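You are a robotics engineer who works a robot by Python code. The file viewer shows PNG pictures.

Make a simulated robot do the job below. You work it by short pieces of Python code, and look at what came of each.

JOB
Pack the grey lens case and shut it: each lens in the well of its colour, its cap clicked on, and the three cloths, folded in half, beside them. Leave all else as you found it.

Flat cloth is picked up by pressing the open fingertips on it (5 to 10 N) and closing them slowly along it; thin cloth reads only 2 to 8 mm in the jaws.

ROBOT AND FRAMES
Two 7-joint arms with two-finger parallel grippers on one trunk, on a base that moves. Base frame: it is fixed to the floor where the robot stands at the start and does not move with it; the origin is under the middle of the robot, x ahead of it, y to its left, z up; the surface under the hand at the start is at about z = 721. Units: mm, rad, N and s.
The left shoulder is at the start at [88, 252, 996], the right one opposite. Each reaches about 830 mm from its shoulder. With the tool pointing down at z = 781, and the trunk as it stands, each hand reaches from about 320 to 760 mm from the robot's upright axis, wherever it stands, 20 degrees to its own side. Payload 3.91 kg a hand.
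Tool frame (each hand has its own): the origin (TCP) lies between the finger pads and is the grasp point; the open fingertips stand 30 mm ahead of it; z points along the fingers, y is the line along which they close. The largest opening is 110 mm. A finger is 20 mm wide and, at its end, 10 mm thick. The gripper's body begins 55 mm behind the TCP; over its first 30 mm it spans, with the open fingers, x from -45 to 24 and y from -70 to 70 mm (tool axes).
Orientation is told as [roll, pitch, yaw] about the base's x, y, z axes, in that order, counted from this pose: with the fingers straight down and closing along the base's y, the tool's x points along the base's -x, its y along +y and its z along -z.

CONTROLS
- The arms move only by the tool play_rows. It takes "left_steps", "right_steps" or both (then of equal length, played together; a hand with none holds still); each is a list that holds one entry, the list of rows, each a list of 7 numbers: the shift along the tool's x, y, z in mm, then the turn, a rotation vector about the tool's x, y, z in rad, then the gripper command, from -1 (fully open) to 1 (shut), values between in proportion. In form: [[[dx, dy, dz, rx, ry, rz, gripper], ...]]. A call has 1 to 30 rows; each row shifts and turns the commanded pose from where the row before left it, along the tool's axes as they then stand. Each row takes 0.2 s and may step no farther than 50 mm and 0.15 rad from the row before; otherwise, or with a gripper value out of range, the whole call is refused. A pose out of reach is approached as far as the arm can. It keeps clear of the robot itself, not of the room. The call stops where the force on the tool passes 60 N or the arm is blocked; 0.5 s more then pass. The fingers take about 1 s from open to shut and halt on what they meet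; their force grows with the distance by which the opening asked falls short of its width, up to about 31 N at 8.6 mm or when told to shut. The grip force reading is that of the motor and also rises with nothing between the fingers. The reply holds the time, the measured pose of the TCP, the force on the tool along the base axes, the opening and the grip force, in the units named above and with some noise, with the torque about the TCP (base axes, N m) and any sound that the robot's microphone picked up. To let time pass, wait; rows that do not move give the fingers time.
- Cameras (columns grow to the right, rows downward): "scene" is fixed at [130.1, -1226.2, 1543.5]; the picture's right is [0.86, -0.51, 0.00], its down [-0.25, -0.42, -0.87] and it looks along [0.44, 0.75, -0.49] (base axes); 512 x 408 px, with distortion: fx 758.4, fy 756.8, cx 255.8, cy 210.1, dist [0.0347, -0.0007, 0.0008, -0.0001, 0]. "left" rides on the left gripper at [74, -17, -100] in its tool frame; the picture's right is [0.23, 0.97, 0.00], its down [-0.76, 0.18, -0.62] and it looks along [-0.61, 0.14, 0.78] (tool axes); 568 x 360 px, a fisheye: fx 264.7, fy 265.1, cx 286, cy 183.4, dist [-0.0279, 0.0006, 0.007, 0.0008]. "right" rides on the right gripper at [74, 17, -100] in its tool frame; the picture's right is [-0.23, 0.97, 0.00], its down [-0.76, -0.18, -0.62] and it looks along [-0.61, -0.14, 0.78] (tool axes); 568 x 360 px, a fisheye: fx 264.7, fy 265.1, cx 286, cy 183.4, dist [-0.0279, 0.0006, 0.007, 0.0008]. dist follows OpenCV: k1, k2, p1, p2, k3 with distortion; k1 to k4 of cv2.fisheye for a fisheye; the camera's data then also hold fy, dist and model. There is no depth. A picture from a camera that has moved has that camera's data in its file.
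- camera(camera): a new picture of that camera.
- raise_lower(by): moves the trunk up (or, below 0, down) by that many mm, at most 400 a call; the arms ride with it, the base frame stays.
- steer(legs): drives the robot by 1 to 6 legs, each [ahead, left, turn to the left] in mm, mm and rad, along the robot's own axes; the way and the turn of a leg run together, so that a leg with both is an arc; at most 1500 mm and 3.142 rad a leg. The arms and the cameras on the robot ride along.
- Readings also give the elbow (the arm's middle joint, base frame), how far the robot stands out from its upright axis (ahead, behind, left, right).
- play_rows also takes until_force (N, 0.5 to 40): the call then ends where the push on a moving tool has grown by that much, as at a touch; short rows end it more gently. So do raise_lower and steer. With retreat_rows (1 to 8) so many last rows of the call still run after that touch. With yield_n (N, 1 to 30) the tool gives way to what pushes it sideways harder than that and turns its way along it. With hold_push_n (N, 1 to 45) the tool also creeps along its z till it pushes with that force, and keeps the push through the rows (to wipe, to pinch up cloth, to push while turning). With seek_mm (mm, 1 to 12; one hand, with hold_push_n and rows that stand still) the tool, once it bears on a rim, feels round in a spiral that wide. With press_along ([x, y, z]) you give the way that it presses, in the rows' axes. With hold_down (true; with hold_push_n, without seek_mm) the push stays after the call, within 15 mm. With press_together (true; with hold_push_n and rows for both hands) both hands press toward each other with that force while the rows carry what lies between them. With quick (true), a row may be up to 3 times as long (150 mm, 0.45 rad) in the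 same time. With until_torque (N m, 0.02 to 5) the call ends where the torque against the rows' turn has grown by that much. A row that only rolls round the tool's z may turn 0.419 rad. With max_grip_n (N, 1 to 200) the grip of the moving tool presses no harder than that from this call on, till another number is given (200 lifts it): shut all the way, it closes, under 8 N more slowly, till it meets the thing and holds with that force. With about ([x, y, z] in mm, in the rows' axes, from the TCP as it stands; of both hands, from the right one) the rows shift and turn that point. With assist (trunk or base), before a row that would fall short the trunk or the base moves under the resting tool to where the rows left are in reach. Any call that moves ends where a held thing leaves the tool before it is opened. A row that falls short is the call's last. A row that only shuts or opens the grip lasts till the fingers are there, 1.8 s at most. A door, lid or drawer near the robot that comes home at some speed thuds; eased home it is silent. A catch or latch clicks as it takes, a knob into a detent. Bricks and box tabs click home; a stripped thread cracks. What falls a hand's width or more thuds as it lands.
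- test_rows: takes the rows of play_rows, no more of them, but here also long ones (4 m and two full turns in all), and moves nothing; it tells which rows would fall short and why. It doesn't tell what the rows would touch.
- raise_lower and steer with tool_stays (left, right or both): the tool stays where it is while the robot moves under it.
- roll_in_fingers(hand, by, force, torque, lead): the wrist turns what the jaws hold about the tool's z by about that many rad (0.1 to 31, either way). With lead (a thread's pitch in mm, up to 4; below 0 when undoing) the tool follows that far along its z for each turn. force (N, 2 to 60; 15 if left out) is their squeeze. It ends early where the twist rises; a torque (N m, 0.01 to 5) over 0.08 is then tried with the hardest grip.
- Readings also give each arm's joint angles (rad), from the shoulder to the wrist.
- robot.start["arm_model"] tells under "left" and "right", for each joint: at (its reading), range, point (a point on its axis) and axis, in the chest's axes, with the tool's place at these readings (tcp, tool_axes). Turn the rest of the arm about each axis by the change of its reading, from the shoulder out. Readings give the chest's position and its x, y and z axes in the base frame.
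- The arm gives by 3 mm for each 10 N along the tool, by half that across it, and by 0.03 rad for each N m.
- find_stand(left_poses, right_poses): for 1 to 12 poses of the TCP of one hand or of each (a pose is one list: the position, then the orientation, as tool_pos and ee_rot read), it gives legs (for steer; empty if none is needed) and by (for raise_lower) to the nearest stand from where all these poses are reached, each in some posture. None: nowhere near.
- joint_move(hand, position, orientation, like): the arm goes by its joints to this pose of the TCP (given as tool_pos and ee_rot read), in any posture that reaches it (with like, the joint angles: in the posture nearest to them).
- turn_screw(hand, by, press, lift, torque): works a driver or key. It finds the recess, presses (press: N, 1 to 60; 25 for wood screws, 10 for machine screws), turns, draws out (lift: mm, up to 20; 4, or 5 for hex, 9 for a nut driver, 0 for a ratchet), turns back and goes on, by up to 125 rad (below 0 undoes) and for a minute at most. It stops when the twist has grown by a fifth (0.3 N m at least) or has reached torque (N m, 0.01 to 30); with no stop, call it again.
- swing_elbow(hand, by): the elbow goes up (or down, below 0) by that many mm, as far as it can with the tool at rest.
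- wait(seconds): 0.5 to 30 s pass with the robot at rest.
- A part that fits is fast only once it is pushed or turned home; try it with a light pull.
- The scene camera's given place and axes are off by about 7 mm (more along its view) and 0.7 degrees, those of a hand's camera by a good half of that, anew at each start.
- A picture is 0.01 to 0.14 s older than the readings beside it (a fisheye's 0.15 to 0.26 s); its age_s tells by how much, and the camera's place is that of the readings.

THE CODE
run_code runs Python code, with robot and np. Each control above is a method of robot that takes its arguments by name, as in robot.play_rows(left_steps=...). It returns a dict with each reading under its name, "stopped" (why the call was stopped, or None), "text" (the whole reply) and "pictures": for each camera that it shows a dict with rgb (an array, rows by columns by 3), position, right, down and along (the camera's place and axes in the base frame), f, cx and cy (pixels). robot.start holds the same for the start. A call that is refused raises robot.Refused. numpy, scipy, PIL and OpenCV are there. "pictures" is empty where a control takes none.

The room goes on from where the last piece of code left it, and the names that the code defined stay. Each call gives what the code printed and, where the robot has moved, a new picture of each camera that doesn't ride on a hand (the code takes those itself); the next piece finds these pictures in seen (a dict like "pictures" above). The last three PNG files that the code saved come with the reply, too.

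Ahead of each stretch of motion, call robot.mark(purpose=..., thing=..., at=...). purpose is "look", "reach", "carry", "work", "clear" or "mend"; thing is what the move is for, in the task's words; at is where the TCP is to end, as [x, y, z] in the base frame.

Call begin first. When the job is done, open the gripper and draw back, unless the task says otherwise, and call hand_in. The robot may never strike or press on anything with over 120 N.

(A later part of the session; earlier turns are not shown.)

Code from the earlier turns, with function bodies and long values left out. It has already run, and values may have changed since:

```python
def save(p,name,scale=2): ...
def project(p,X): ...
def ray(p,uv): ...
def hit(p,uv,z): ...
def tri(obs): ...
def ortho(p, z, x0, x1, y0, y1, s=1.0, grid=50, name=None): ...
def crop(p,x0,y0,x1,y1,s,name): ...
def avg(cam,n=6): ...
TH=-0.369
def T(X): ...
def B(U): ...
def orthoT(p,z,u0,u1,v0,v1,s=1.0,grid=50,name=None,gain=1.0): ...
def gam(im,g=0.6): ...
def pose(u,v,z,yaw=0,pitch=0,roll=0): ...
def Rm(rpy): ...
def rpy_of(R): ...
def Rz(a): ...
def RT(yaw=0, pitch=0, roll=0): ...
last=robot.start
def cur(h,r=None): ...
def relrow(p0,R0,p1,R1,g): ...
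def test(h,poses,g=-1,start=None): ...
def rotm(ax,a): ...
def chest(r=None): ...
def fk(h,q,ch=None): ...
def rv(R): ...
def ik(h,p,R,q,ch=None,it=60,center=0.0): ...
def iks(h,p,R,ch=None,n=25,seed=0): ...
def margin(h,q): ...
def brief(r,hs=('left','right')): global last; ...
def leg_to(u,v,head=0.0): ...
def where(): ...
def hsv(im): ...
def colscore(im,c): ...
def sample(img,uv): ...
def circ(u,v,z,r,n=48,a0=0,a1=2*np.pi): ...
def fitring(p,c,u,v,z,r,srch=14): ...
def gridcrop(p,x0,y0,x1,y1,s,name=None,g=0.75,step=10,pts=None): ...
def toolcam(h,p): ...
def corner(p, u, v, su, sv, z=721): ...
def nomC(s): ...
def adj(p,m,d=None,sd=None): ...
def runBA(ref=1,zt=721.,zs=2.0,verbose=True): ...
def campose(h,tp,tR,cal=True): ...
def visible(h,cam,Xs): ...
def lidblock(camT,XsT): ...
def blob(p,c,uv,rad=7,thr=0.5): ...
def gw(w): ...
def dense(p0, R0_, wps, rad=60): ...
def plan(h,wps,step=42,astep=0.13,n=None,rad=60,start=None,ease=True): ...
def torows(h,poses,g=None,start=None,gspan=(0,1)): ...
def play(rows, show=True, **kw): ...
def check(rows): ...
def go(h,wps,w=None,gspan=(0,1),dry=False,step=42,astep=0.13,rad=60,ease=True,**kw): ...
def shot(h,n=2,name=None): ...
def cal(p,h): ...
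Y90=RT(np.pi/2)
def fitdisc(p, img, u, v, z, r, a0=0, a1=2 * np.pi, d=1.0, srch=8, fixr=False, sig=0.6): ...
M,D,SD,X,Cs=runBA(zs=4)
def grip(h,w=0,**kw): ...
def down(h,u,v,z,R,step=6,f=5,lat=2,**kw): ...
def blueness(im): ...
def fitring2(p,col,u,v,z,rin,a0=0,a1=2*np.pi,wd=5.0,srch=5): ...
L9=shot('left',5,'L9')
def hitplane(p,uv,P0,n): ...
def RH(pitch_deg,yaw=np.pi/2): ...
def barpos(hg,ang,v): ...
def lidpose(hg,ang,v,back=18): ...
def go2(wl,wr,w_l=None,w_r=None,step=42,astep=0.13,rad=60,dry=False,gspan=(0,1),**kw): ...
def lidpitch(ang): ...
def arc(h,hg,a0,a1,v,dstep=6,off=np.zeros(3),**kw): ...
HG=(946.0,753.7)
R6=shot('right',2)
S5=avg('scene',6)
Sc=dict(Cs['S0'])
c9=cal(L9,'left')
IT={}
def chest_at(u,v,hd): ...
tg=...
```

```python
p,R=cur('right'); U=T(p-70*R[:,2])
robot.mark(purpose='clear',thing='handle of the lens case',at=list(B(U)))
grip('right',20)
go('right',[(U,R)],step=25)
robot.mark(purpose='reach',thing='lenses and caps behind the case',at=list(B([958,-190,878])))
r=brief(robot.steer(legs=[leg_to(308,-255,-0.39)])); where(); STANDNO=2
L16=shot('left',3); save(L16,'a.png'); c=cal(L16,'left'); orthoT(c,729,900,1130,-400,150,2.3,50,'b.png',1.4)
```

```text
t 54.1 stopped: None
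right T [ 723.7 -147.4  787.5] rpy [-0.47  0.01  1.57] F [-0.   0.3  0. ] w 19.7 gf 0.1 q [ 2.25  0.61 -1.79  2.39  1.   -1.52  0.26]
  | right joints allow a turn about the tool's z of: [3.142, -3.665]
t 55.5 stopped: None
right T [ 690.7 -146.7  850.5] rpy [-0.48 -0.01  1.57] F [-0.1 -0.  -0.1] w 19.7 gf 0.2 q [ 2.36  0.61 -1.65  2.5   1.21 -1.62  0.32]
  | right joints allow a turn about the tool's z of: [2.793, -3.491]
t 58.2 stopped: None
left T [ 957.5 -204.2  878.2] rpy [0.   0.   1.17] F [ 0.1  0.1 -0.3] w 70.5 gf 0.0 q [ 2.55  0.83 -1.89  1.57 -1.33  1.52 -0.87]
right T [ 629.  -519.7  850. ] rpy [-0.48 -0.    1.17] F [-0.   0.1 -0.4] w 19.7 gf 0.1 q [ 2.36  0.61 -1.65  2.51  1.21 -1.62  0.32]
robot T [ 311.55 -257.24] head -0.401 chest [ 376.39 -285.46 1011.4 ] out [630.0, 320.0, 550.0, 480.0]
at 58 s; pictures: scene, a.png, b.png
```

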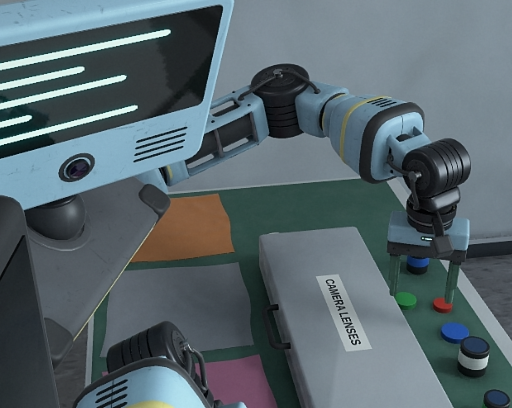

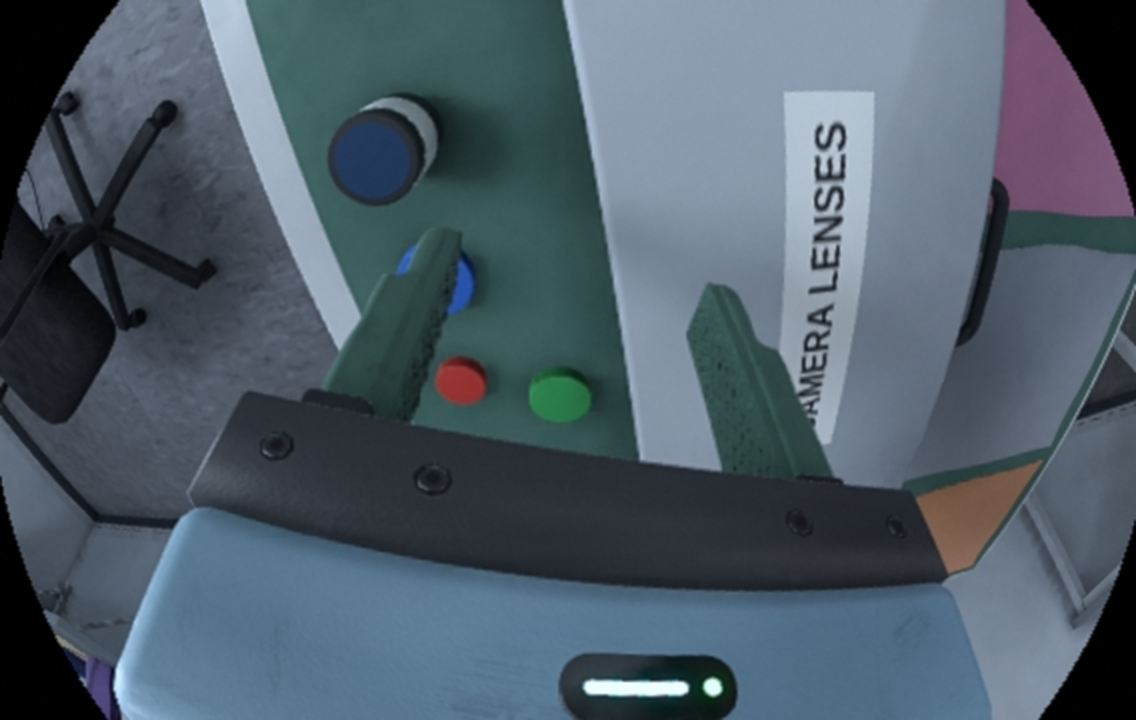

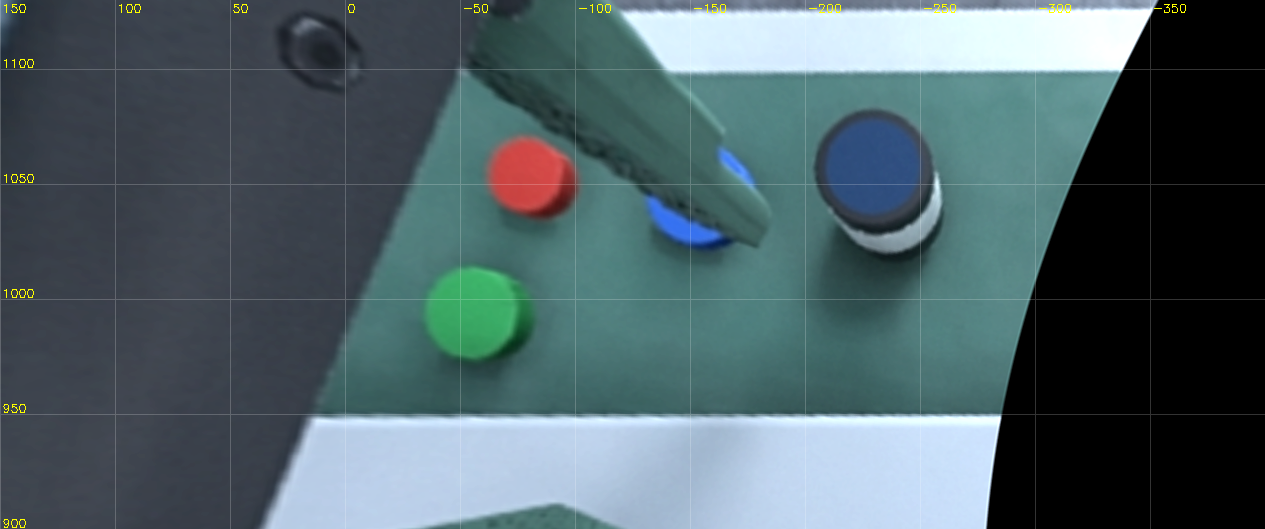

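```python
for z in (762,766,770):
    h_=T(hit(c,(187.5,78.5),z)); print(z,fitdisc(c,blueness(L16['rgb']),h_[0],h_[1],z,16,srch=3))
for nm,col,u,v,r_ in (('redC','red',1053,-78,16.2),('greenC','green',994,-55,20.2)):
    print(nm,fitdisc(c,colscore(L16['rgb'],col),u,v,729,r_,a0=-0.3,a1=3.3,srch=3))
h_=T(hit(c,(187.5,78.5),766)); x,_=fitdisc(c,blueness(L16['rgb']),h_[0],h_[1],766,16,srch=3)
robot.mark(purpose='reach',thing='white lens',at=list(B([x[0],x[1],773])))
go('left',[([x[0],x[1],825],Y90),([x[0],x[1],774],Y90)],w=64,step=28,rad=30)
L17=shot('left',2); c=cal(L17,'left')
for z in (762,766,770): print(z,fitdisc(c,blueness(L17['rgb']),x[0],x[1],z,16,srch=4))
gridcrop(L17,200,80,380,240,5,'a.png')
```

```text
762 (array([1043.04, -236.01,   17.95]), np.float64(19.799010842380177))
766 (array([1041.29, -236.83,   17.61]), np.float64(20.11727881676246))
770 (array([1039.52, -237.62,   17.27]), np.float64(20.444009647279472))
redC (array([1053.98,  -78.49,   16.14]), np.float64(42.02016795417948))
greenC (array([994.02, -55.08,  20.06]), np.float64(16.41181236043662))
t 59.9 stopped: None
left T [1040.8 -238.   773.7] rpy [ 0.   -0.    1.57] F [ 0.3 -0.1 -0.2] w 64.5 gf 0.1 q [ 2.29  0.58 -1.9   1.07 -1.36  1.37 -0.72]
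  | left joints allow a turn about the tool's z of: [2.269, -3.84]
762 (array([1038.72, -235.05,   18.31]), np.float64(25.7182528981205))
766 (array([1039.49, -237.78,   17.65]), np.float64(26.393307172455028))
770 (array([1040.27, -240.51,   17.  ]), np.float64(27.088269180495498))
at 60 s; pictures: scene, a.png
```

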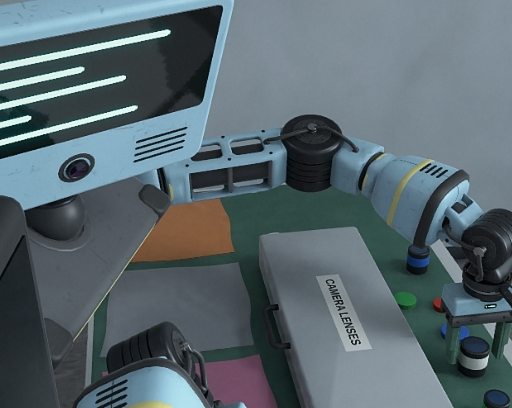

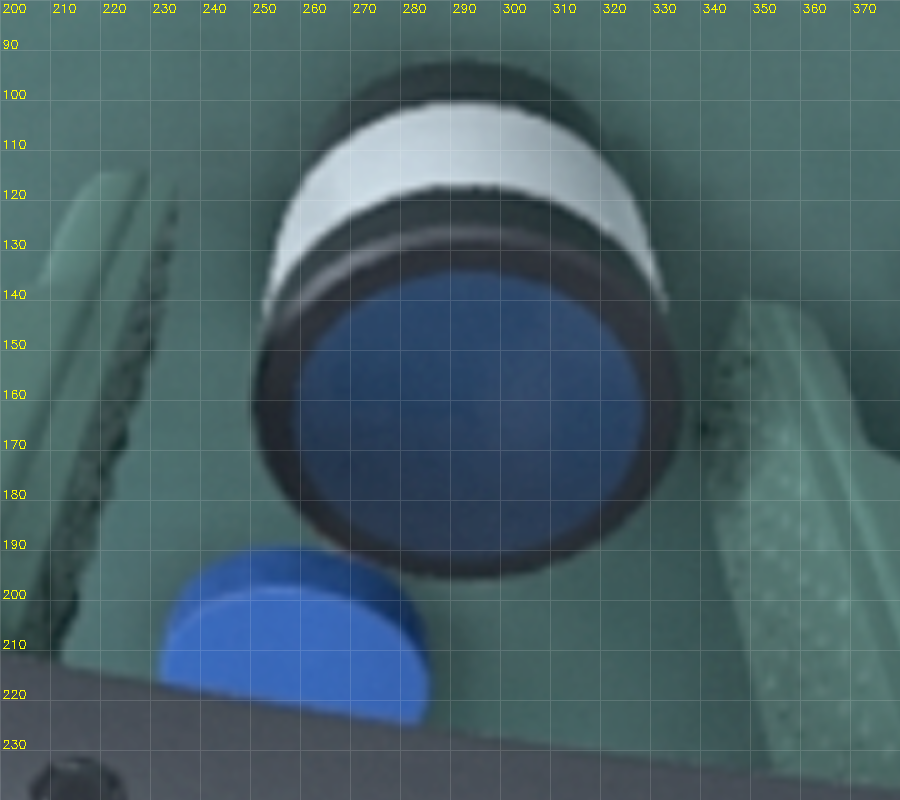

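```python
def setdown(h,u,v,z0,R,f=3):
    # last few mm with a force stop
    return down(h,u,v,z0-5,R,step=4,f=f,lat=1)
STG={}
grip('left')
robot.mark(purpose='carry',thing='white lens',at=list(B([985,250,774])))
go('left',[([1040,-238,838],Y90),([985,250,838],Y90),([985,250,782],Y90)],rad=45)
r=setdown('left',985,250,774,Y90); STG['whiteL']=T(cur('left')[0])
L18=shot('left',2); gridcrop(L18,200,80,380,240,4,'a.png')
```

```text
t 61.0 stopped: None
left T [1040.7 -237.8  773.8] rpy [ 0.   -0.    1.57] F [-0.  -0.2 -0.1] w 42.9 gf 31.2 q [ 2.29  0.58 -1.9   1.07 -1.36  1.37 -0.71]
  | left joints allow a turn about the tool's z of: [2.269, -3.84]
t 64.7 stopped: None
left T [985.9 250.1 780.3] rpy [-0.    0.    1.57] F [ 0.1 -0.4 -1.7] w 42.9 gf 29.8 q [ 2.43  1.44 -1.98  1.03 -1.46  1.44 -1.6 ]
  | left joints allow a turn about the tool's z of: [1.396, -4.538]
t 65.9 stopped: stopped in row 3 (left hand): the force on the tool changed by as much as was asked; the commanded pose now lies on the row's line, as far along as the tool got
left T [985.4 250.7 775. ] rpy [-0.    0.    1.57] F [ 0.  -0.1 -1.7] w 42.9 gf 30.9 q [ 2.42  1.44 -1.98  1.03 -1.45  1.43 -1.6 ]
  | left joints allow a turn about the tool's z of: [1.396, -4.538]
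  | stopped in row 3 (left hand): the force on the tool changed by as much as was asked; the commanded pose now lies on the row's line, as far along as the tool got
at 66 s; pictures: scene, a.png
```

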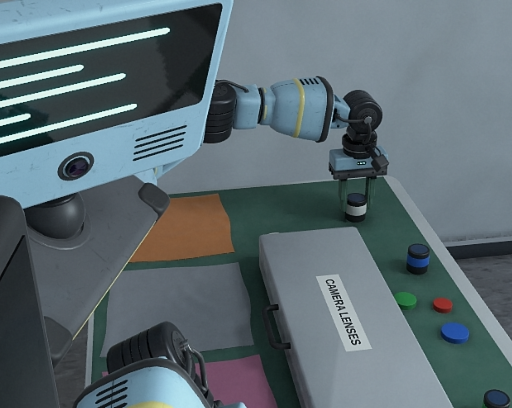

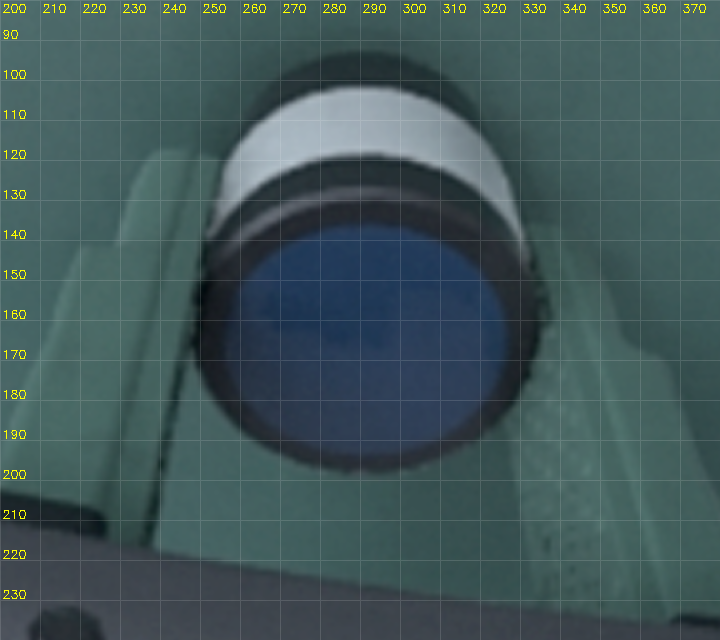

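```python
robot.mark(purpose='clear',thing='white lens',at=list(B([985,250,825])))
grip('left',62)
robot.mark(purpose='reach',thing='blue lens',at=list(B([1050.5,46.5,773])))
go('left',[([985.4,250.7,828],Y90),([1050.5,46.5,828],Y90),([1050.5,46.5,773],Y90)],step=38,rad=26)
L19=shot('left',2); c=cal(L19,'left')
for z in (758,761,764): print(z,fitdisc(c,blueness(L19['rgb']),1050.5,46.5,z,15,srch=5))
gridcrop(L19,200,80,380,240,5,'a.png')
```

```text
t 66.4 stopped: None
left T [985.4 250.8 775. ] rpy [-0.    0.    1.57] F [ 0.2 -0.2 -0.2] w 61.8 gf 0.1 q [ 2.42  1.44 -1.98  1.03 -1.45  1.43 -1.6 ]
  | left joints allow a turn about the tool's z of: [1.396, -4.538]
t 68.8 stopped: None
left T [1050.1   46.2  773.1] rpy [0.   0.   1.57] F [-0.3 -0.  -0.1] w 61.8 gf 0.0 q [ 2.33  1.11 -1.92  1.13 -1.42  1.38 -1.17]
  | left joints allow a turn about the tool's z of: [1.745, -4.189]
758 (array([1048.8 ,   47.59,   16.59]), np.float64(26.064843529150657))
761 (array([1049.35,   45.64,   16.14]), np.float64(26.552435994092846))
764 (array([1049.91,   43.7 ,   15.72]), np.float64(27.055724666438984))
at 69 s; pictures: scene, a.png
```

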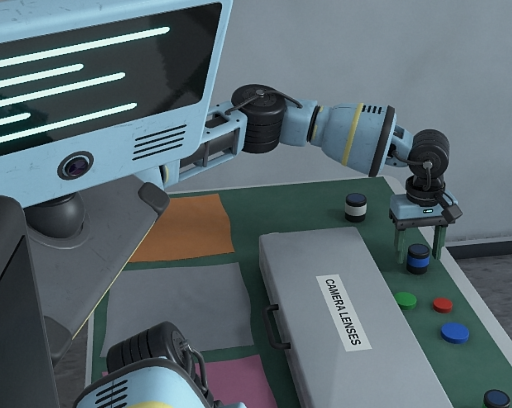

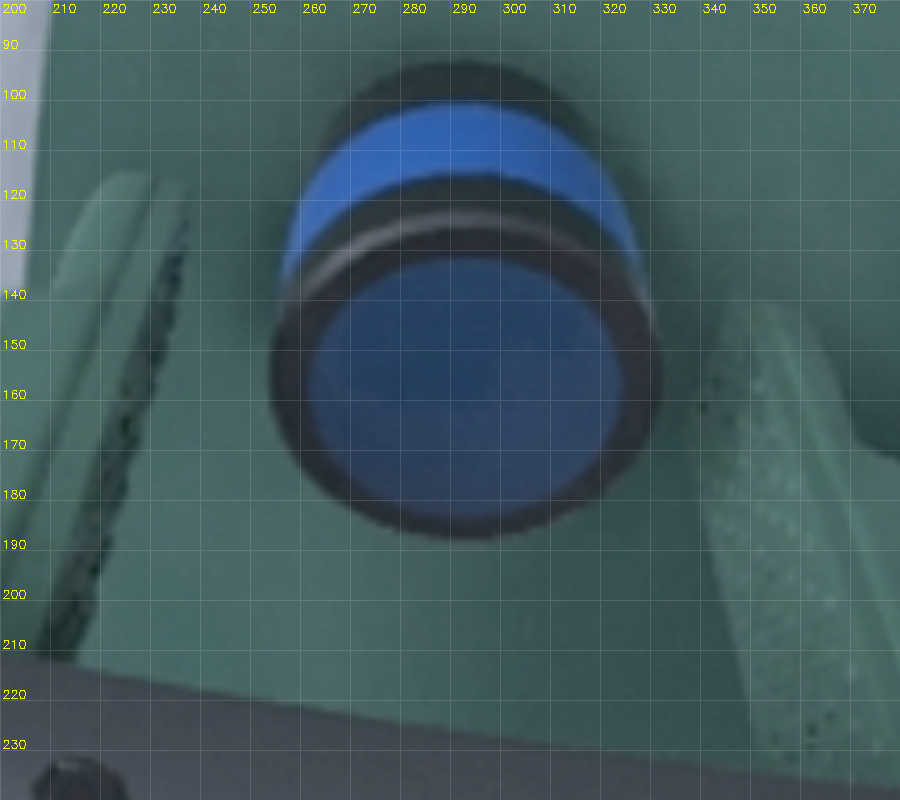

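```python
grip('left')
robot.mark(purpose='carry',thing='blue lens',at=list(B([900,290,774])))
r=go('left',[([1050,46,845],Y90),([900,290,845],Y90),([900,290,782],Y90)],rad=45)
r=setdown('left',900,290,774,Y90); STG['blueL']=T(cur('left')[0])
assert r['stopped'] and abs(STG['blueL'][2]-774)<3
robot.mark(purpose='clear',thing='blue lens',at=list(B([900,290,830])))
grip('left',56)
robot.mark(purpose='reach',thing='red cap',at=list(B([1053.5,-78.5,750])))
go('left',[([900,290,835],Y90),([1053.5,-78.5,835],Y90),([1053.5,-78.5,762],Y90)],rad=30)
L20=shot('left',2); c=cal(L20,'left')
print(fitdisc(c,colscore(L20['rgb'],'red'),1053.5,-78.5,728.5,16.2,a0=-0.4,a1=3.5,srch=4))
gridcrop(L20,200,80,380,240,4,'a.png')
```

```text
t 69.6 stopped: None
left T [1049.1   46.5  772.9] rpy [-0.    0.    1.57] F [-0.2 -0.1 -0.2] w 38.9 gf 30.7 q [ 2.33  1.12 -1.92  1.14 -1.42  1.38 -1.17]
  | left joints allow a turn about the tool's z of: [1.745, -4.189]
t 72.2 stopped: None
left T [901.1 290.6 781.4] rpy [0.   0.   1.57] F [-0.1 -0.  -1.4] w 38.9 gf 31.1 q [ 2.51  1.75 -1.88  1.32 -1.62  1.56 -1.59]
  | left joints allow a turn about the tool's z of: [1.396, -4.538]
t 73.6 stopped: stopped in row 4 (left hand): the force on the tool changed by as much as was asked; the commanded pose now lies on the row's line, as far along as the tool got
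left T [900.5 289.9 774.1] rpy [0.   0.   1.57] F [-0.3 -0.3  0. ] w 38.9 gf 31.0 q [ 2.49  1.75 -1.89  1.32 -1.61  1.53 -1.58]
  | left joints allow a turn about the tool's z of: [1.396, -4.538]
  | stopped in row 4 (left hand): the force on the tool changed by as much as was asked; the commanded pose now lies on the row's line, as far along as the tool got
t 74.1 stopped: None
left T [900.5 289.8 774.1] rpy [0.   0.   1.57] F [-0.1 -0.1  0. ] w 55.9 gf 0.1 q [ 2.49  1.75 -1.89  1.33 -1.61  1.53 -1.58]
  | left joints allow a turn about the tool's z of: [1.396, -4.538]
t 77.3 stopped: None
left T [1053.5  -79.8  762. ] rpy [ 0.   -0.01  1.57] F [ 0.1 -0.2 -0.1] w 55.9 gf 0.1 q [ 2.26  0.92 -1.83  1.18 -1.46  1.4  -0.92]
  | left joints allow a turn about the tool's z of: [2.094, -3.84]
(array([1056.14,  -77.59,   15.88]), np.float64(55.71642564804253))
at 77 s; pictures: scene, a.png
```

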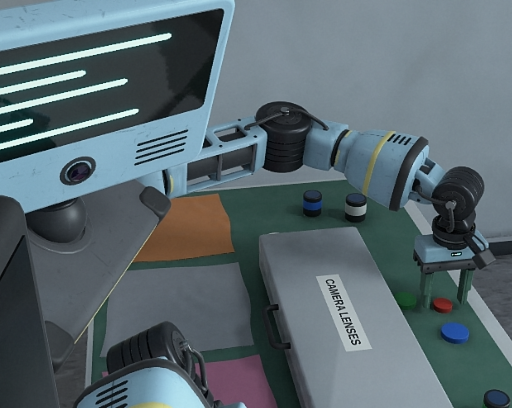

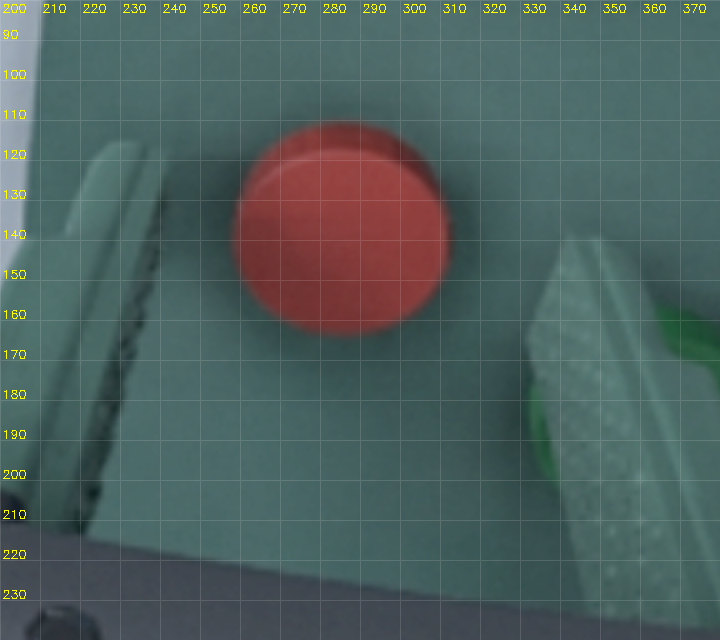

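```python
def pickcap(u,v,R=Y90,wpre=None):
    r=down('left',u,v,744,R,step=4.5,f=3)
    z=T(cur('left')[0])[2]; assert r['stopped'] and 746<z<754,z
    r=play({'left':[[0,0,-0.6,0,0,0,gw(wpre)],[0,0,0,0,0,0,1]]}); return r
r=pickcap(1055.5,-77.8,wpre=40)
assert 29<last['left_width']<35
robot.mark(purpose='carry',thing='red cap',at=list(B([985,310,751])))
r=go('left',[([1055.5,-77.8,822],Y90),([975,310,822],Y90),([975,310,759],Y90)],rad=32)
r=setdown('left',975,310,751,Y90); STG['redC']=T(cur('left')[0])
L21=shot('left',2); save(L21,'a.png',1.5)
```

```text
t 78.7 stopped: stopped in row 4 (left hand): the force on the tool changed by as much as was asked; the commanded pose now lies on the row's line, as far along as the tool got
left T [1055.   -77.8  749.3] rpy [0.   0.   1.57] F [-0.2 -0.1 -0.2] w 55.9 gf 0.0 q [ 2.23  0.91 -1.82  1.16 -1.46  1.37 -0.94]
  | left joints allow a turn about the tool's z of: [1.92, -3.84]
  | stopped in row 4 (left hand): the force on the tool changed by as much as was asked; the commanded pose now lies on the row's line, as far along as the tool got
t 79.7 stopped: None
left T [1055.1  -76.7  750.3] rpy [0.   0.   1.57] F [-0.1  0.1 -0.3] w 32.1 gf 30.9 q [ 2.23  0.92 -1.82  1.16 -1.46  1.37 -0.94]
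  | left joints allow a turn about the tool's z of: [1.92, -3.84]
t 83.0 stopped: None
left T [974.9 309.6 757.8] rpy [-0.   -0.    1.57] F [ 0.   0.  -0.2] w 32.1 gf 31.3 q [ 2.26  1.43 -1.87  0.82 -1.4   1.4  -1.8 ]
  | left joints allow a turn about the tool's z of: [1.047, -4.712]
t 84.3 stopped: stopped in row 3 (left hand): the force on the tool changed by as much as was asked; the commanded pose now lies on the row's line, as far along as the tool got
left T [976.  309.9 750.4] rpy [-0.    0.01  1.57] F [ 0.1 -0.2  0.7] w 32.1 gf 31.1 q [ 2.23  1.42 -1.87  0.79 -1.37  1.39 -1.82]
  | left joints allow a turn about the tool's z of: [1.047, -4.712]
  | stopped in row 3 (left hand): the force on the tool changed by as much as was asked; the commanded pose now lies on the row's line, as far along as the tool got
at 84 s; pictures: scene, a.png
```

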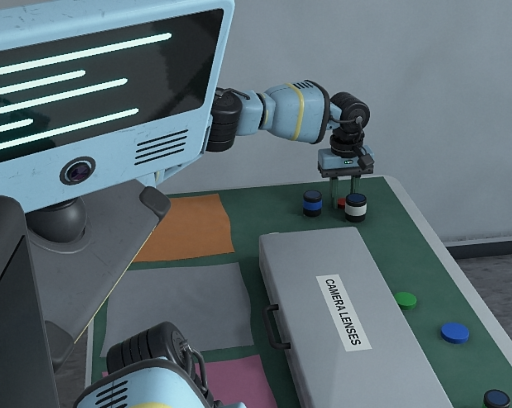

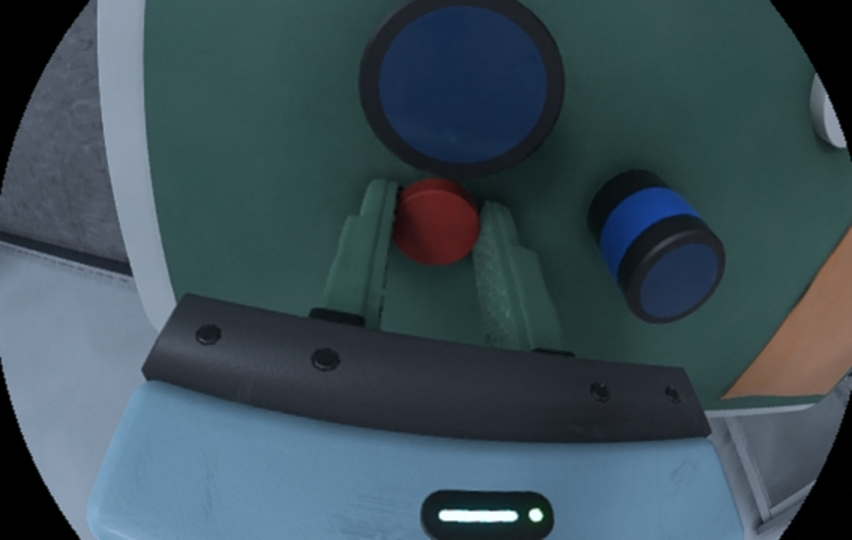

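```python
robot.mark(purpose='clear',thing='red cap',at=list(B([976,310,820])))
grip('left',56)
robot.mark(purpose='reach',thing='green cap',at=list(B([994.5,-55,750])))
RG=RT(2.55)
go('left',[([976,310,828],Y90),([996,-55,828],RG),([995,-55,766],RG)],w=60,rad=32)
L22=shot('left',2); c=cal(L22,'left')
print(fitdisc(c,colscore(L22['rgb'],'green'),994.5,-55,728.5,20.2,a0=0.6,a1=4.5,srch=5))
save(L22,'a.png',1.6); orthoT(c,728.5,940,1050,-110,0,7,10,'b.png',1.4)
```

```text
t 84.8 stopped: None
left T [974.8 310.6 750.7] rpy [-0.    0.    1.57] F [0.4 0.4 0.4] w 55.9 gf 0.0 q [ 2.23  1.42 -1.87  0.8  -1.38  1.39 -1.82]
  | left joints allow a turn about the tool's z of: [1.047, -4.712]
t 87.8 stopped: None
left T [995.7 -55.9 765.6] rpy [ 0.   -0.01  2.55] F [-0.   0.1 -0.1] w 59.1 gf 0.0 q [ 2.29  1.12 -1.82  1.5  -1.51  1.41  0.18]
  | left joints allow a turn about the tool's z of: [3.142, -2.793]
(array([994.58, -51.74,  19.85]), np.float64(25.43540234391066))
at 88 s; pictures: scene, a.png, b.png
```

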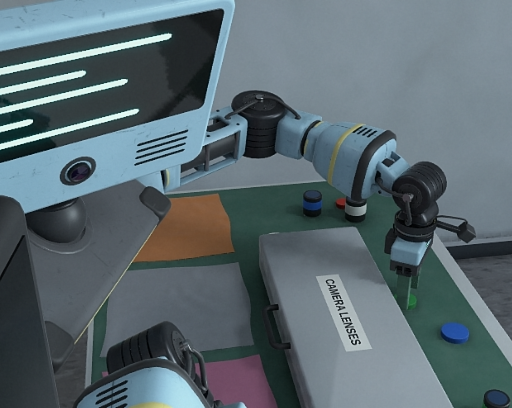

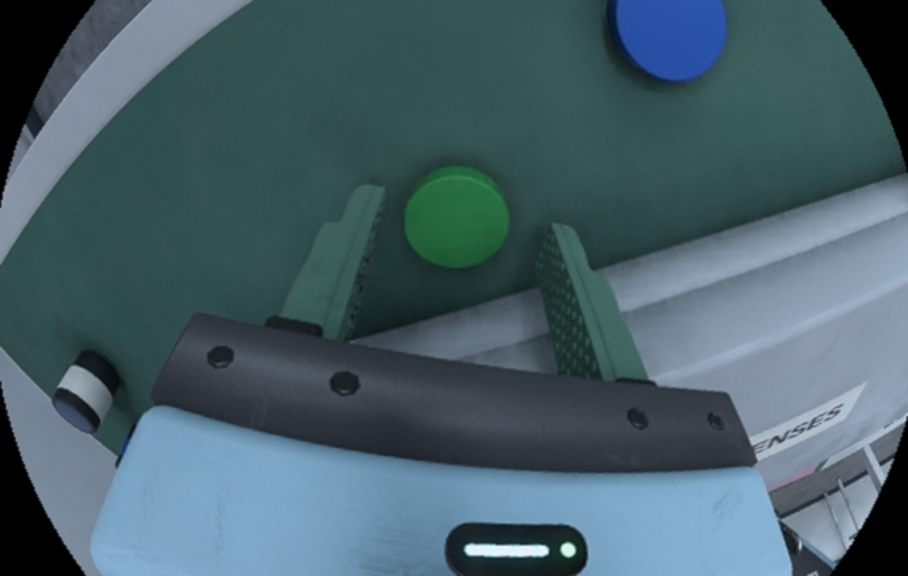

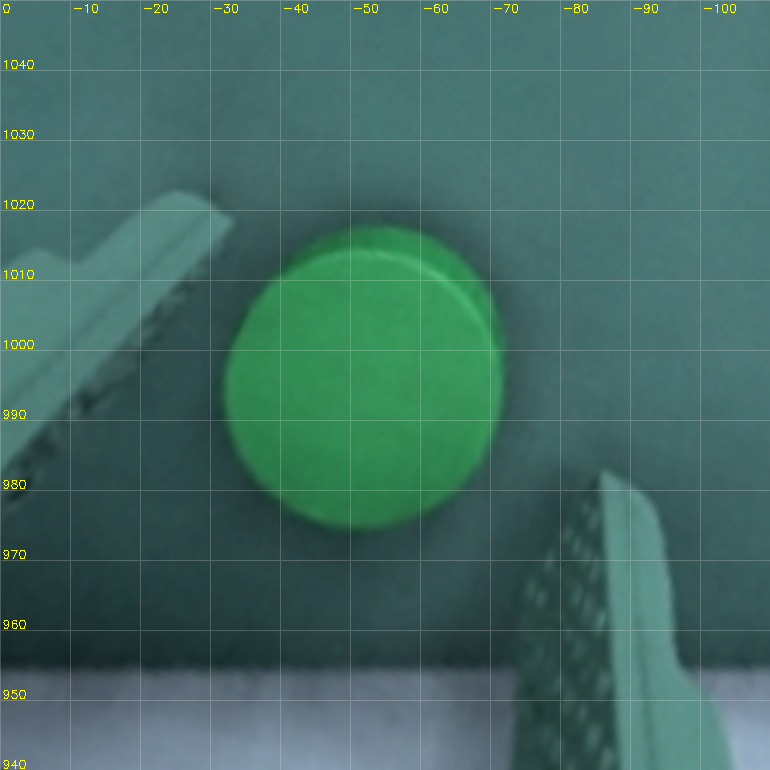

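```python
r=pickcap(994.6,-52,RG,wpre=47)
assert 37<last['left_width']<43
robot.mark(purpose='carry',thing='green cap',at=list(B([900,228,751])))
r=go('left',[([998,-52,845],RG),([900,228,845],Y90),([900,228,759],Y90)],rad=36)
r=setdown('left',900,228,751,Y90); STG['greenC']=T(cur('left')[0])
assert r['stopped'] and abs(STG['greenC'][2]-751)<3
robot.mark(purpose='clear',thing='green cap',at=list(B([900,228,830])))
grip('left',62)
robot.mark(purpose='reach',thing='blue cap',at=list(B([1047.5,-153.5,750])))
go('left',[([900,228,845],Y90),([1047.5,-153.5,845],Y90),([1047.5,-153.5,764],Y90)],w=66,rad=36)
L23=shot('left',2); c=cal(L23,'left')
print(fitdisc(c,colscore(L23['rgb'],'blue'),1047.5,-153.5,728.5,22.2,a0=-0.4,a1=3.5,srch=5))
save(L23,'a.png',1.6)
```

```text
t 89.5 stopped: stopped in row 5 (left hand): the force on the tool changed by as much as was asked; the commanded pose now lies on the row's line, as far along as the tool got
left T [995.1 -51.6 749.9] rpy [0.   0.   2.55] F [0.  0.  0.6] w 59.1 gf 0.2 q [ 2.26  1.13 -1.82  1.51 -1.53  1.37  0.18]
  | left joints allow a turn about the tool's z of: [3.142, -2.793]
  | stopped in row 5 (left hand): the force on the tool changed by as much as was asked; the commanded pose now lies on the row's line, as far along as the tool got
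t 90.7 stopped: None
left T [995.  -51.5 749.9] rpy [0.   0.   2.55] F [ 0.   0.  -0.1] w 39.7 gf 30.8 q [ 2.26  1.13 -1.82  1.51 -1.53  1.37  0.18]
  | left joints allow a turn about the tool's z of: [3.142, -2.793]
t 93.8 stopped: None
left T [899.1 228.  760. ] rpy [-0.   -0.    1.58] F [-0.1 -0.  -0.4] w 39.7 gf 30.7 q [ 2.31  1.75 -1.79  1.54 -1.59  1.46 -1.37]
  | left joints allow a turn about the tool's z of: [1.571, -4.363]
t 95.2 stopped: stopped in row 4 (left hand): the force on the tool changed by as much as was asked; the commanded pose now lies on the row's line, as far along as the tool got
left T [900.2 227.7 751.1] rpy [-0.   -0.    1.57] F [0.2 0.2 0.5] w 39.7 gf 31.0 q [ 2.35  1.74 -1.85  1.53 -1.6   1.44 -1.38]
  | left joints allow a turn about the tool's z of: [1.571, -4.363]
  | stopped in row 4 (left hand): the force on the tool changed by as much as was asked; the commanded pose now lies on the row's line, as far along as the tool got
t 95.8 stopped: None
left T [900.1 228.  751.1] rpy [0.   0.01 1.57] F [-0.2  0.2  0.2] w 61.8 gf 0.1 q [ 2.35  1.74 -1.85  1.52 -1.58  1.44 -1.39]
  | left joints allow a turn about the tool's z of: [1.571, -4.363]
t 99.3 stopped: None
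left T [1047.6 -153.7  761.9] rpy [ 0.   -0.    1.57] F [-0.1  0.1 -0.3] w 64.8 gf 0.1 q [ 2.17  0.79 -1.66  1.17 -1.55  1.46 -0.8 ]
  | left joints allow a turn about the tool's z of: [2.094, -3.665]
(array([1048.14, -152.24,   22.13]), np.float64(46.882868574131926))
at 99 s; pictures: scene, a.png
```

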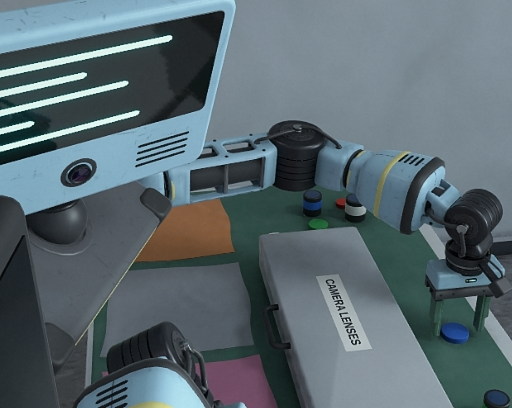

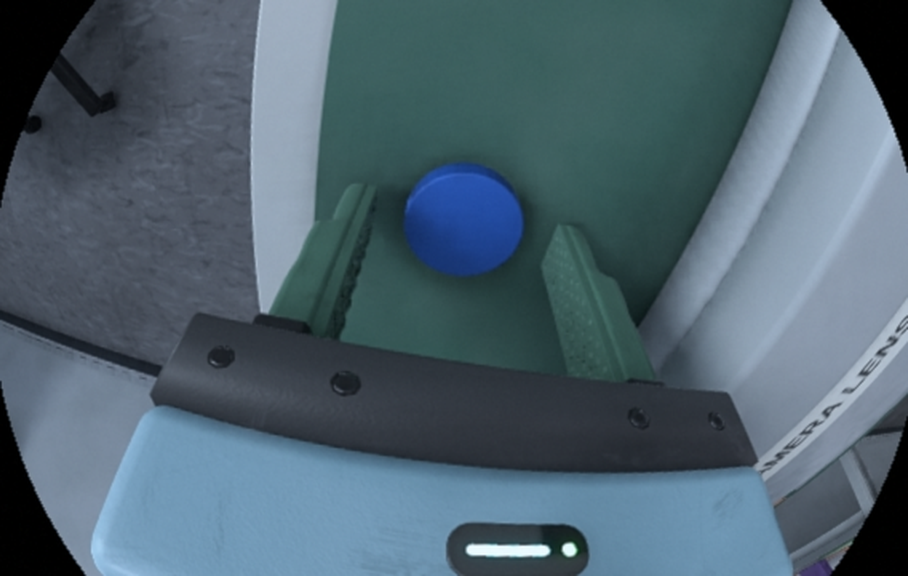

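```python
r=pickcap(1047.8,-152.4,wpre=52)
assert 41<last['left_width']<47
robot.mark(purpose='carry',thing='blue cap',at=list(B([900,168,751])))
r=go('left',[([1047.8,-152,842],Y90),([900,168,842],Y90),([900,168,759],Y90)],rad=30)
r=setdown('left',900,168,751,Y90); STG['blueC']=T(cur('left')[0])
assert r['stopped'] and abs(STG['blueC'][2]-751)<3
robot.mark(purpose='clear',thing='blue cap',at=list(B([900,168,840])))
grip('left',62)
robot.mark(purpose='reach',thing='green lens',at=list(B([1029.5,-345,772])))
go('left',[([900,168,845],Y90),([1029.5,-345,845],Y90),([1029.5,-345,796],Y90)],w=60,rad=30)
L24=shot('left',2); c=cal(L24,'left')
for z in (755,758,761): print(z,fitdisc(c,blueness(L24['rgb']),1029.5,-345,z,13.5,srch=6))
save(L24,'a.png',1.6)
```

```text
t 100.7 stopped: stopped in row 4 (left hand): the force on the tool changed by as much as was asked; the commanded pose now lies on the row's line, as far along as the tool got
left T [1047.8 -153.   749.2] rpy [ 0.   -0.    1.57] F [-0.2 -0.2  0.3] w 64.8 gf 0.0 q [ 2.15  0.79 -1.66  1.16 -1.55  1.44 -0.8 ]
  | left joints allow a turn about the tool's z of: [2.094, -3.665]
  | stopped in row 4 (left hand): the force on the tool changed by as much as was asked; the commanded pose now lies on the row's line, as far along as the tool got
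t 102.0 stopped: None
left T [1047.8 -152.9  750.1] rpy [ 0.   -0.    1.57] F [ 0.  -0.1 -0.2] w 44.0 gf 31.1 q [ 2.15  0.79 -1.66  1.16 -1.55  1.44 -0.79]
  | left joints allow a turn about the tool's z of: [2.094, -3.665]
t 105.1 stopped: None
left T [900.6 169.3 757.7] rpy [-0.   -0.01  1.57] F [ 0.2  0.2 -0.2] w 44.0 gf 30.9 q [ 2.17  1.71 -1.67  1.68 -1.59  1.44 -1.2 ]
  | left joints allow a turn about the tool's z of: [1.745, -4.189]
t 106.3 stopped: stopped in row 3 (left hand): the force on the tool changed by as much as was asked; the commanded pose now lies on the row's line, as far along as the tool got
left T [900.3 167.6 751.7] rpy [0.   0.01 1.57] F [0.3 0.3 1.1] w 44.0 gf 31.1 q [ 2.15  1.7  -1.68  1.68 -1.57  1.41 -1.19]
  | left joints allow a turn about the tool's z of: [1.745, -4.189]
  | stopped in row 3 (left hand): the force on the tool changed by as much as was asked; the commanded pose now lies on the row's line, as far along as the tool got
t 106.9 stopped: None
left T [900.3 167.7 751.7] rpy [0.   0.01 1.57] F [0.1 0.1 0.1] w 61.8 gf 0.1 q [ 2.15  1.7  -1.68  1.68 -1.57  1.41 -1.19]
  | left joints allow a turn about the tool's z of: [1.745, -4.189]
t 110.8 stopped: None
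left T [1028.9 -345.   796.4] rpy [0.   0.   1.57] F [-0.   0.1 -0.3] w 62.1 gf 0.1 q [ 2.17  0.32 -1.53  0.84 -1.61  1.58 -0.65]
  | left joints allow a turn about the tool's z of: [2.269, -3.665]
755 (array([1028.03, -340.93,   14.5 ]), np.float64(24.45661696612361))
758 (array([1028.45, -342.54,   14.18]), np.float64(24.850961155266617))
761 (array([1028.87, -344.19,   13.87]), np.float64(25.255122328929556))
at 111 s; pictures: scene, a.png
```

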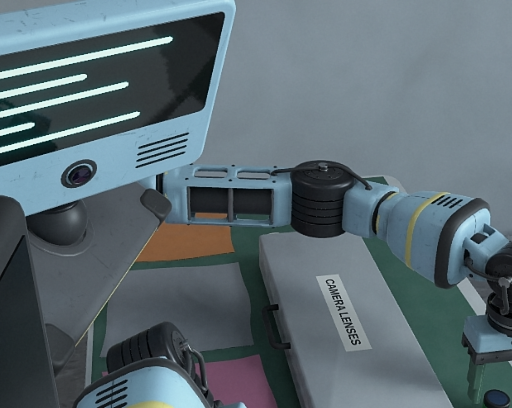

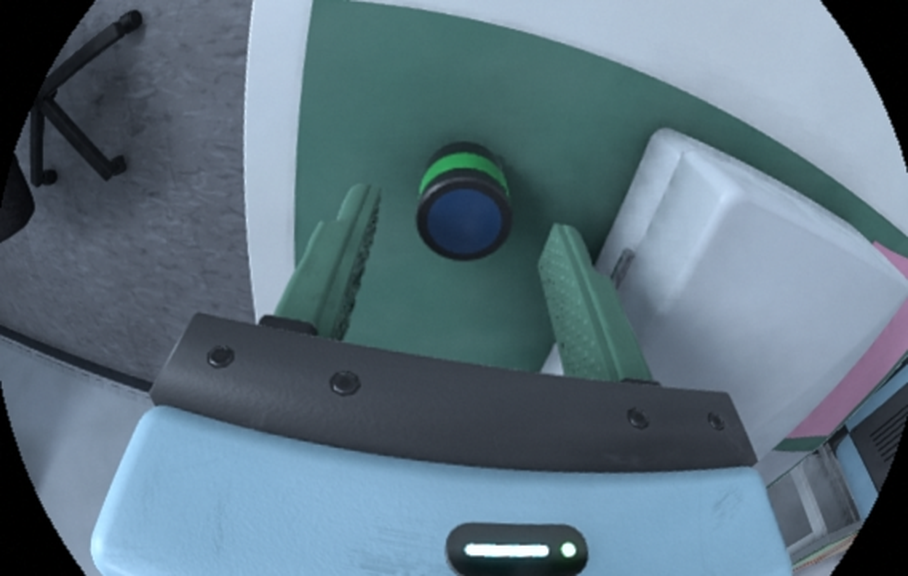

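```python
go('left',[([1028.3,-343.7,772],Y90)],w=52,step=16)
L25=shot('left',2); c=cal(L25,'left')
for z in (758,761,764): print(z,fitdisc(c,blueness(L25['rgb']),1028.5,-343.5,z,13.5,srch=4))
grip('left')
qL=[2.4,0.5,-1.8,1.4,-1.4,1.35,-0.5]; qR=[2.4,0.5,-1.5,1.6,1.5,-1.55,-0.3]
HG=(946.0,753.7)
def ev(h,ch,poses,q):
    out=[]
    for U,R in poses:
        q_,e,a,pts=ik(h,B(U),R,q,ch,60,0.15); out.append(f'{e:.0f}/{margin(h,q_):.2f}')
    return ' '.join(out)
for u0,v0 in ((290,-30),(290,30),(275,30),(290,70),(270,100)):
    ch=chest_at(u0,v0,0)
    print(u0,v0,'L',ev('left',ch,[([893,-22,775],Y90),([809,-43,775],Y90),([985,250,775],Y90),([976,310,750],Y90),([592,373,750],Y90)],qL),'R',ev('right',ch,[lidpose(HG,101,-147),lidpose(HG,0,-147),([592,193,750],Y90),([592,193,900],Y90)],qR))
```

```text
t 111.9 stopped: None
left T [1028.3 -343.7  772.2] rpy [-0.   -0.01  1.57] F [-0.   0.1 -0.2] w 52.1 gf 0.0 q [ 2.13  0.32 -1.54  0.84 -1.63  1.54 -0.64]
  | left joints allow a turn about the tool's z of: [2.269, -3.665]
758 (array([1028.26, -342.17,   14.19]), np.float64(26.079162536993678))
761 (array([1028.78, -344.14,   13.8 ]), np.float64(26.56834110671717))
764 (array([1029.3 , -346.11,   13.42]), np.float64(27.07152684352572))
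t 112.4 stopped: None
left T [1028.3 -343.7  772.1] rpy [-0.   -0.01  1.57] F [-0.2  0.   0.1] w 34.6 gf 30.7 q [ 2.13  0.32 -1.54  0.84 -1.63  1.54 -0.64]
  | left joints allow a turn about the tool's z of: [2.269, -3.665]
290 -30 L 0/0.51 0/0.57 0/0.52 0/0.55 0/0.05 R 0/0.38 0/0.13 39/0.02 33/0.02
290 30 L 0/0.31 0/0.39 0/0.52 0/0.56 16/0.02 R 0/0.38 0/0.06 0/0.12 0/0.13
275 30 L 0/0.27 0/0.37 0/0.51 0/0.55 5/0.02 R 0/0.38 0/0.11 0/0.13 0/0.14
290 70 L 0/0.16 0/0.26 0/0.52 0/0.56 24/0.02 R 0/0.37 0/0.03 0/0.23 0/0.24
270 100 L 12/0.02 0/0.12 0/0.43 0/0.55 14/0.02 R 0/0.38 0/0.09 0/0.33 0/0.34
at 112 s; pictures: scene
```

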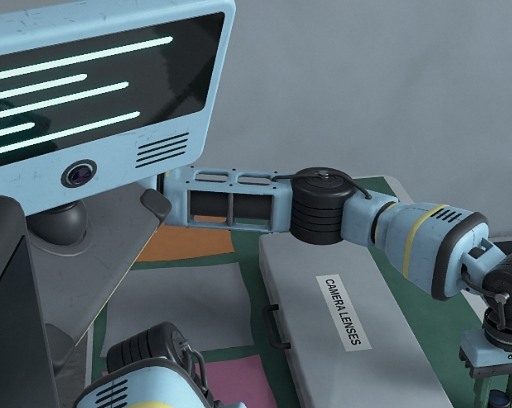

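```python
robot.mark(purpose='carry',thing='green lens',at=list(B([830,245,860])))
x,y,h=last['robot x, y, heading']; hd=h-TH
U=T(np.array([x,y,0])+Rz(h)@np.array([545,265,0])); U[2]=862
go('left',[([1028,-343,862],Y90),(U,RT(np.pi/2+hd))],rad=35,step=36)
r=brief(robot.steer(legs=[leg_to(285,-20,0)])); where(); STANDNO=3
R7=shot('right',3); L26=shot('left',2); save(R7,'a.png',1.8); save(L26,'b.png',1.8)
```

```text
t 114.5 stopped: None
left T [ 916.4 -225.2  861.8] rpy [0.   0.01 1.17] F [-0.1 -0.3 -1.4] w 34.6 gf 31.1 q [ 2.25  0.86 -1.47  1.73 -1.51  1.7  -0.69]
  | left joints allow a turn about the tool's z of: [2.269, -3.665]
t 117.4 stopped: None
left T [829.8 248.8 861.7] rpy [0.   0.   1.57] F [-0.1  0.1 -1.4] w 34.6 gf 30.9 q [ 2.26  0.85 -1.47  1.73 -1.51  1.71 -0.68]
right T [ 680.5 -134.9  849.9] rpy [-0.48 -0.    1.57] F [ 0.   0.5 -0.2] w 19.7 gf 0.0 q [ 2.39  0.61 -1.64  2.51  1.24 -1.62  0.32]
robot T [284.29 -17.33] head 0.005 chest [ 357.87  -18.25 1004.8 ] out [600.0, 320.0, 550.0, 480.0]
at 117 s; pictures: scene, a.png, b.png
```

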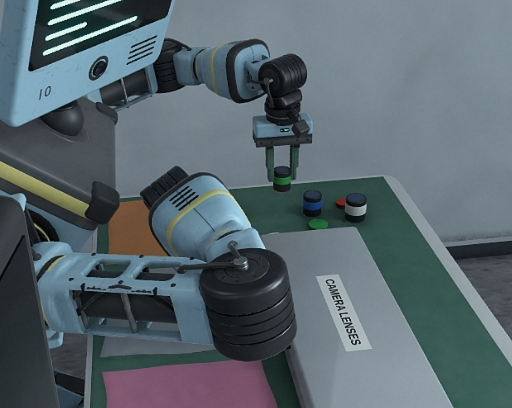

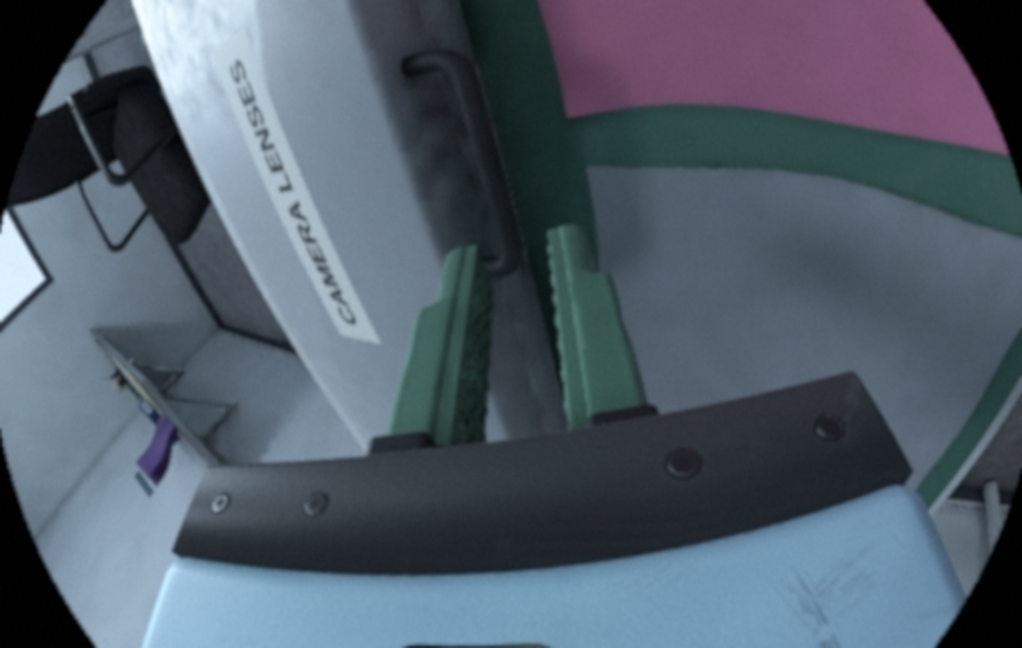

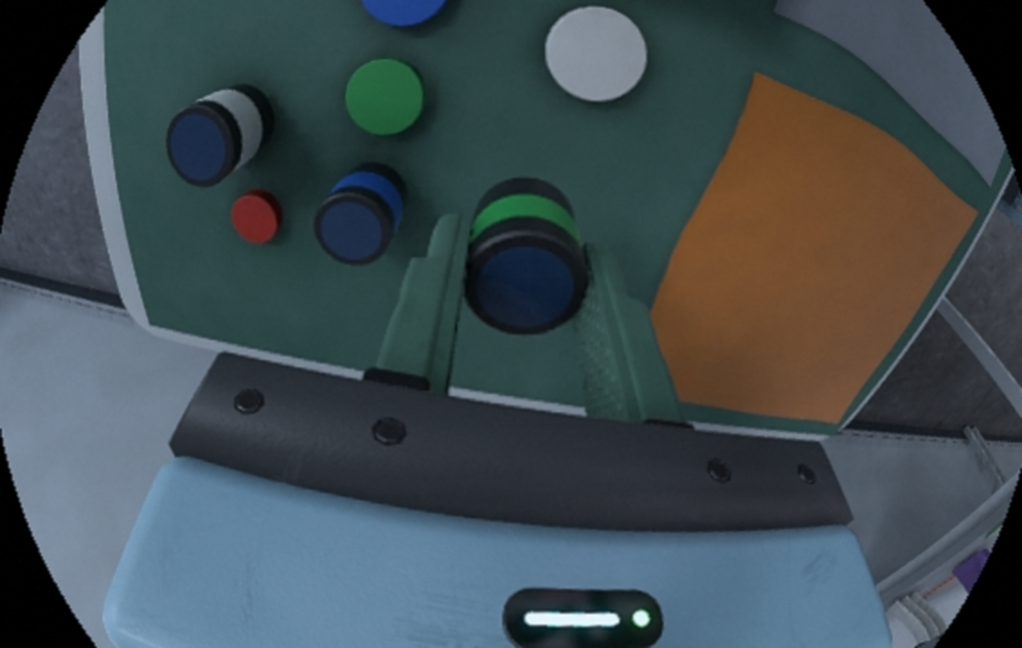

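```python
for nm,p in (('R6',R6),('R7',R7)):
    c=cal(p,'right'); print(nm,[np.round(corner(c,u,v,su,sv,720),1) for u,v,su,sv in ((716,-148,-1,-1),(711,-122,-1,1))])
c=cal(L26,'left')
print('wcap',fitdisc(c,colscore(L26['rgb'],'white'),806,185,728.5,24.2),'was 806.2,184.6')
print('gcap',fitdisc(c,colscore(L26['rgb'],'green'),900,228,728.5,20),'rcap',fitdisc(c,colscore(L26['rgb'],'red'),976,310,728.5,16))
print('wl',fitdisc(c,blueness(L26['rgb']),985,250,766,17.6),'bl',fitdisc(c,blueness(L26['rgb']),900,290,761.5,16)); print(STG)
c=cal(R7,'right'); pts=np.array([barpos(HG,-0.5,v) for v in np.arange(-190,-90,10)]); gridcrop(R7,200,10,360,200,5,'a.png',pts=project(c,B(pts)))
```

```text
R6 [array([ 716.2, -148.5]), array([ 711.4, -124.1])]
R7 [array([ 716.5, -148.1]), array([ 711.2, -123.3])]
wcap (array([806.73, 187.01,  24.41]), np.float64(77.2320705259127)) was 806.2,184.6
gcap (array([903.02, 230.26,  20.27]), np.float64(20.196170086173765)) rcap (array([977.79, 312.13,  16.33]), np.float64(31.28338406429703))
wl (array([989.96, 253.65,  17.75]), np.float64(14.39783926741664)) bl (array([904.82, 291.15,  16.35]), np.float64(14.053030164956127))
{'whiteL': array([985.41, 250.69, 775.  ]), 'blueL': array([900.45, 289.89, 774.1 ]), 'redC': array([976.02, 309.89, 750.4 ]), 'greenC': array([900.16, 227.7 , 751.1 ]), 'blueC': array([900.35, 167.62, 751.7 ])}
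at 117 s; pictures: a.png
```

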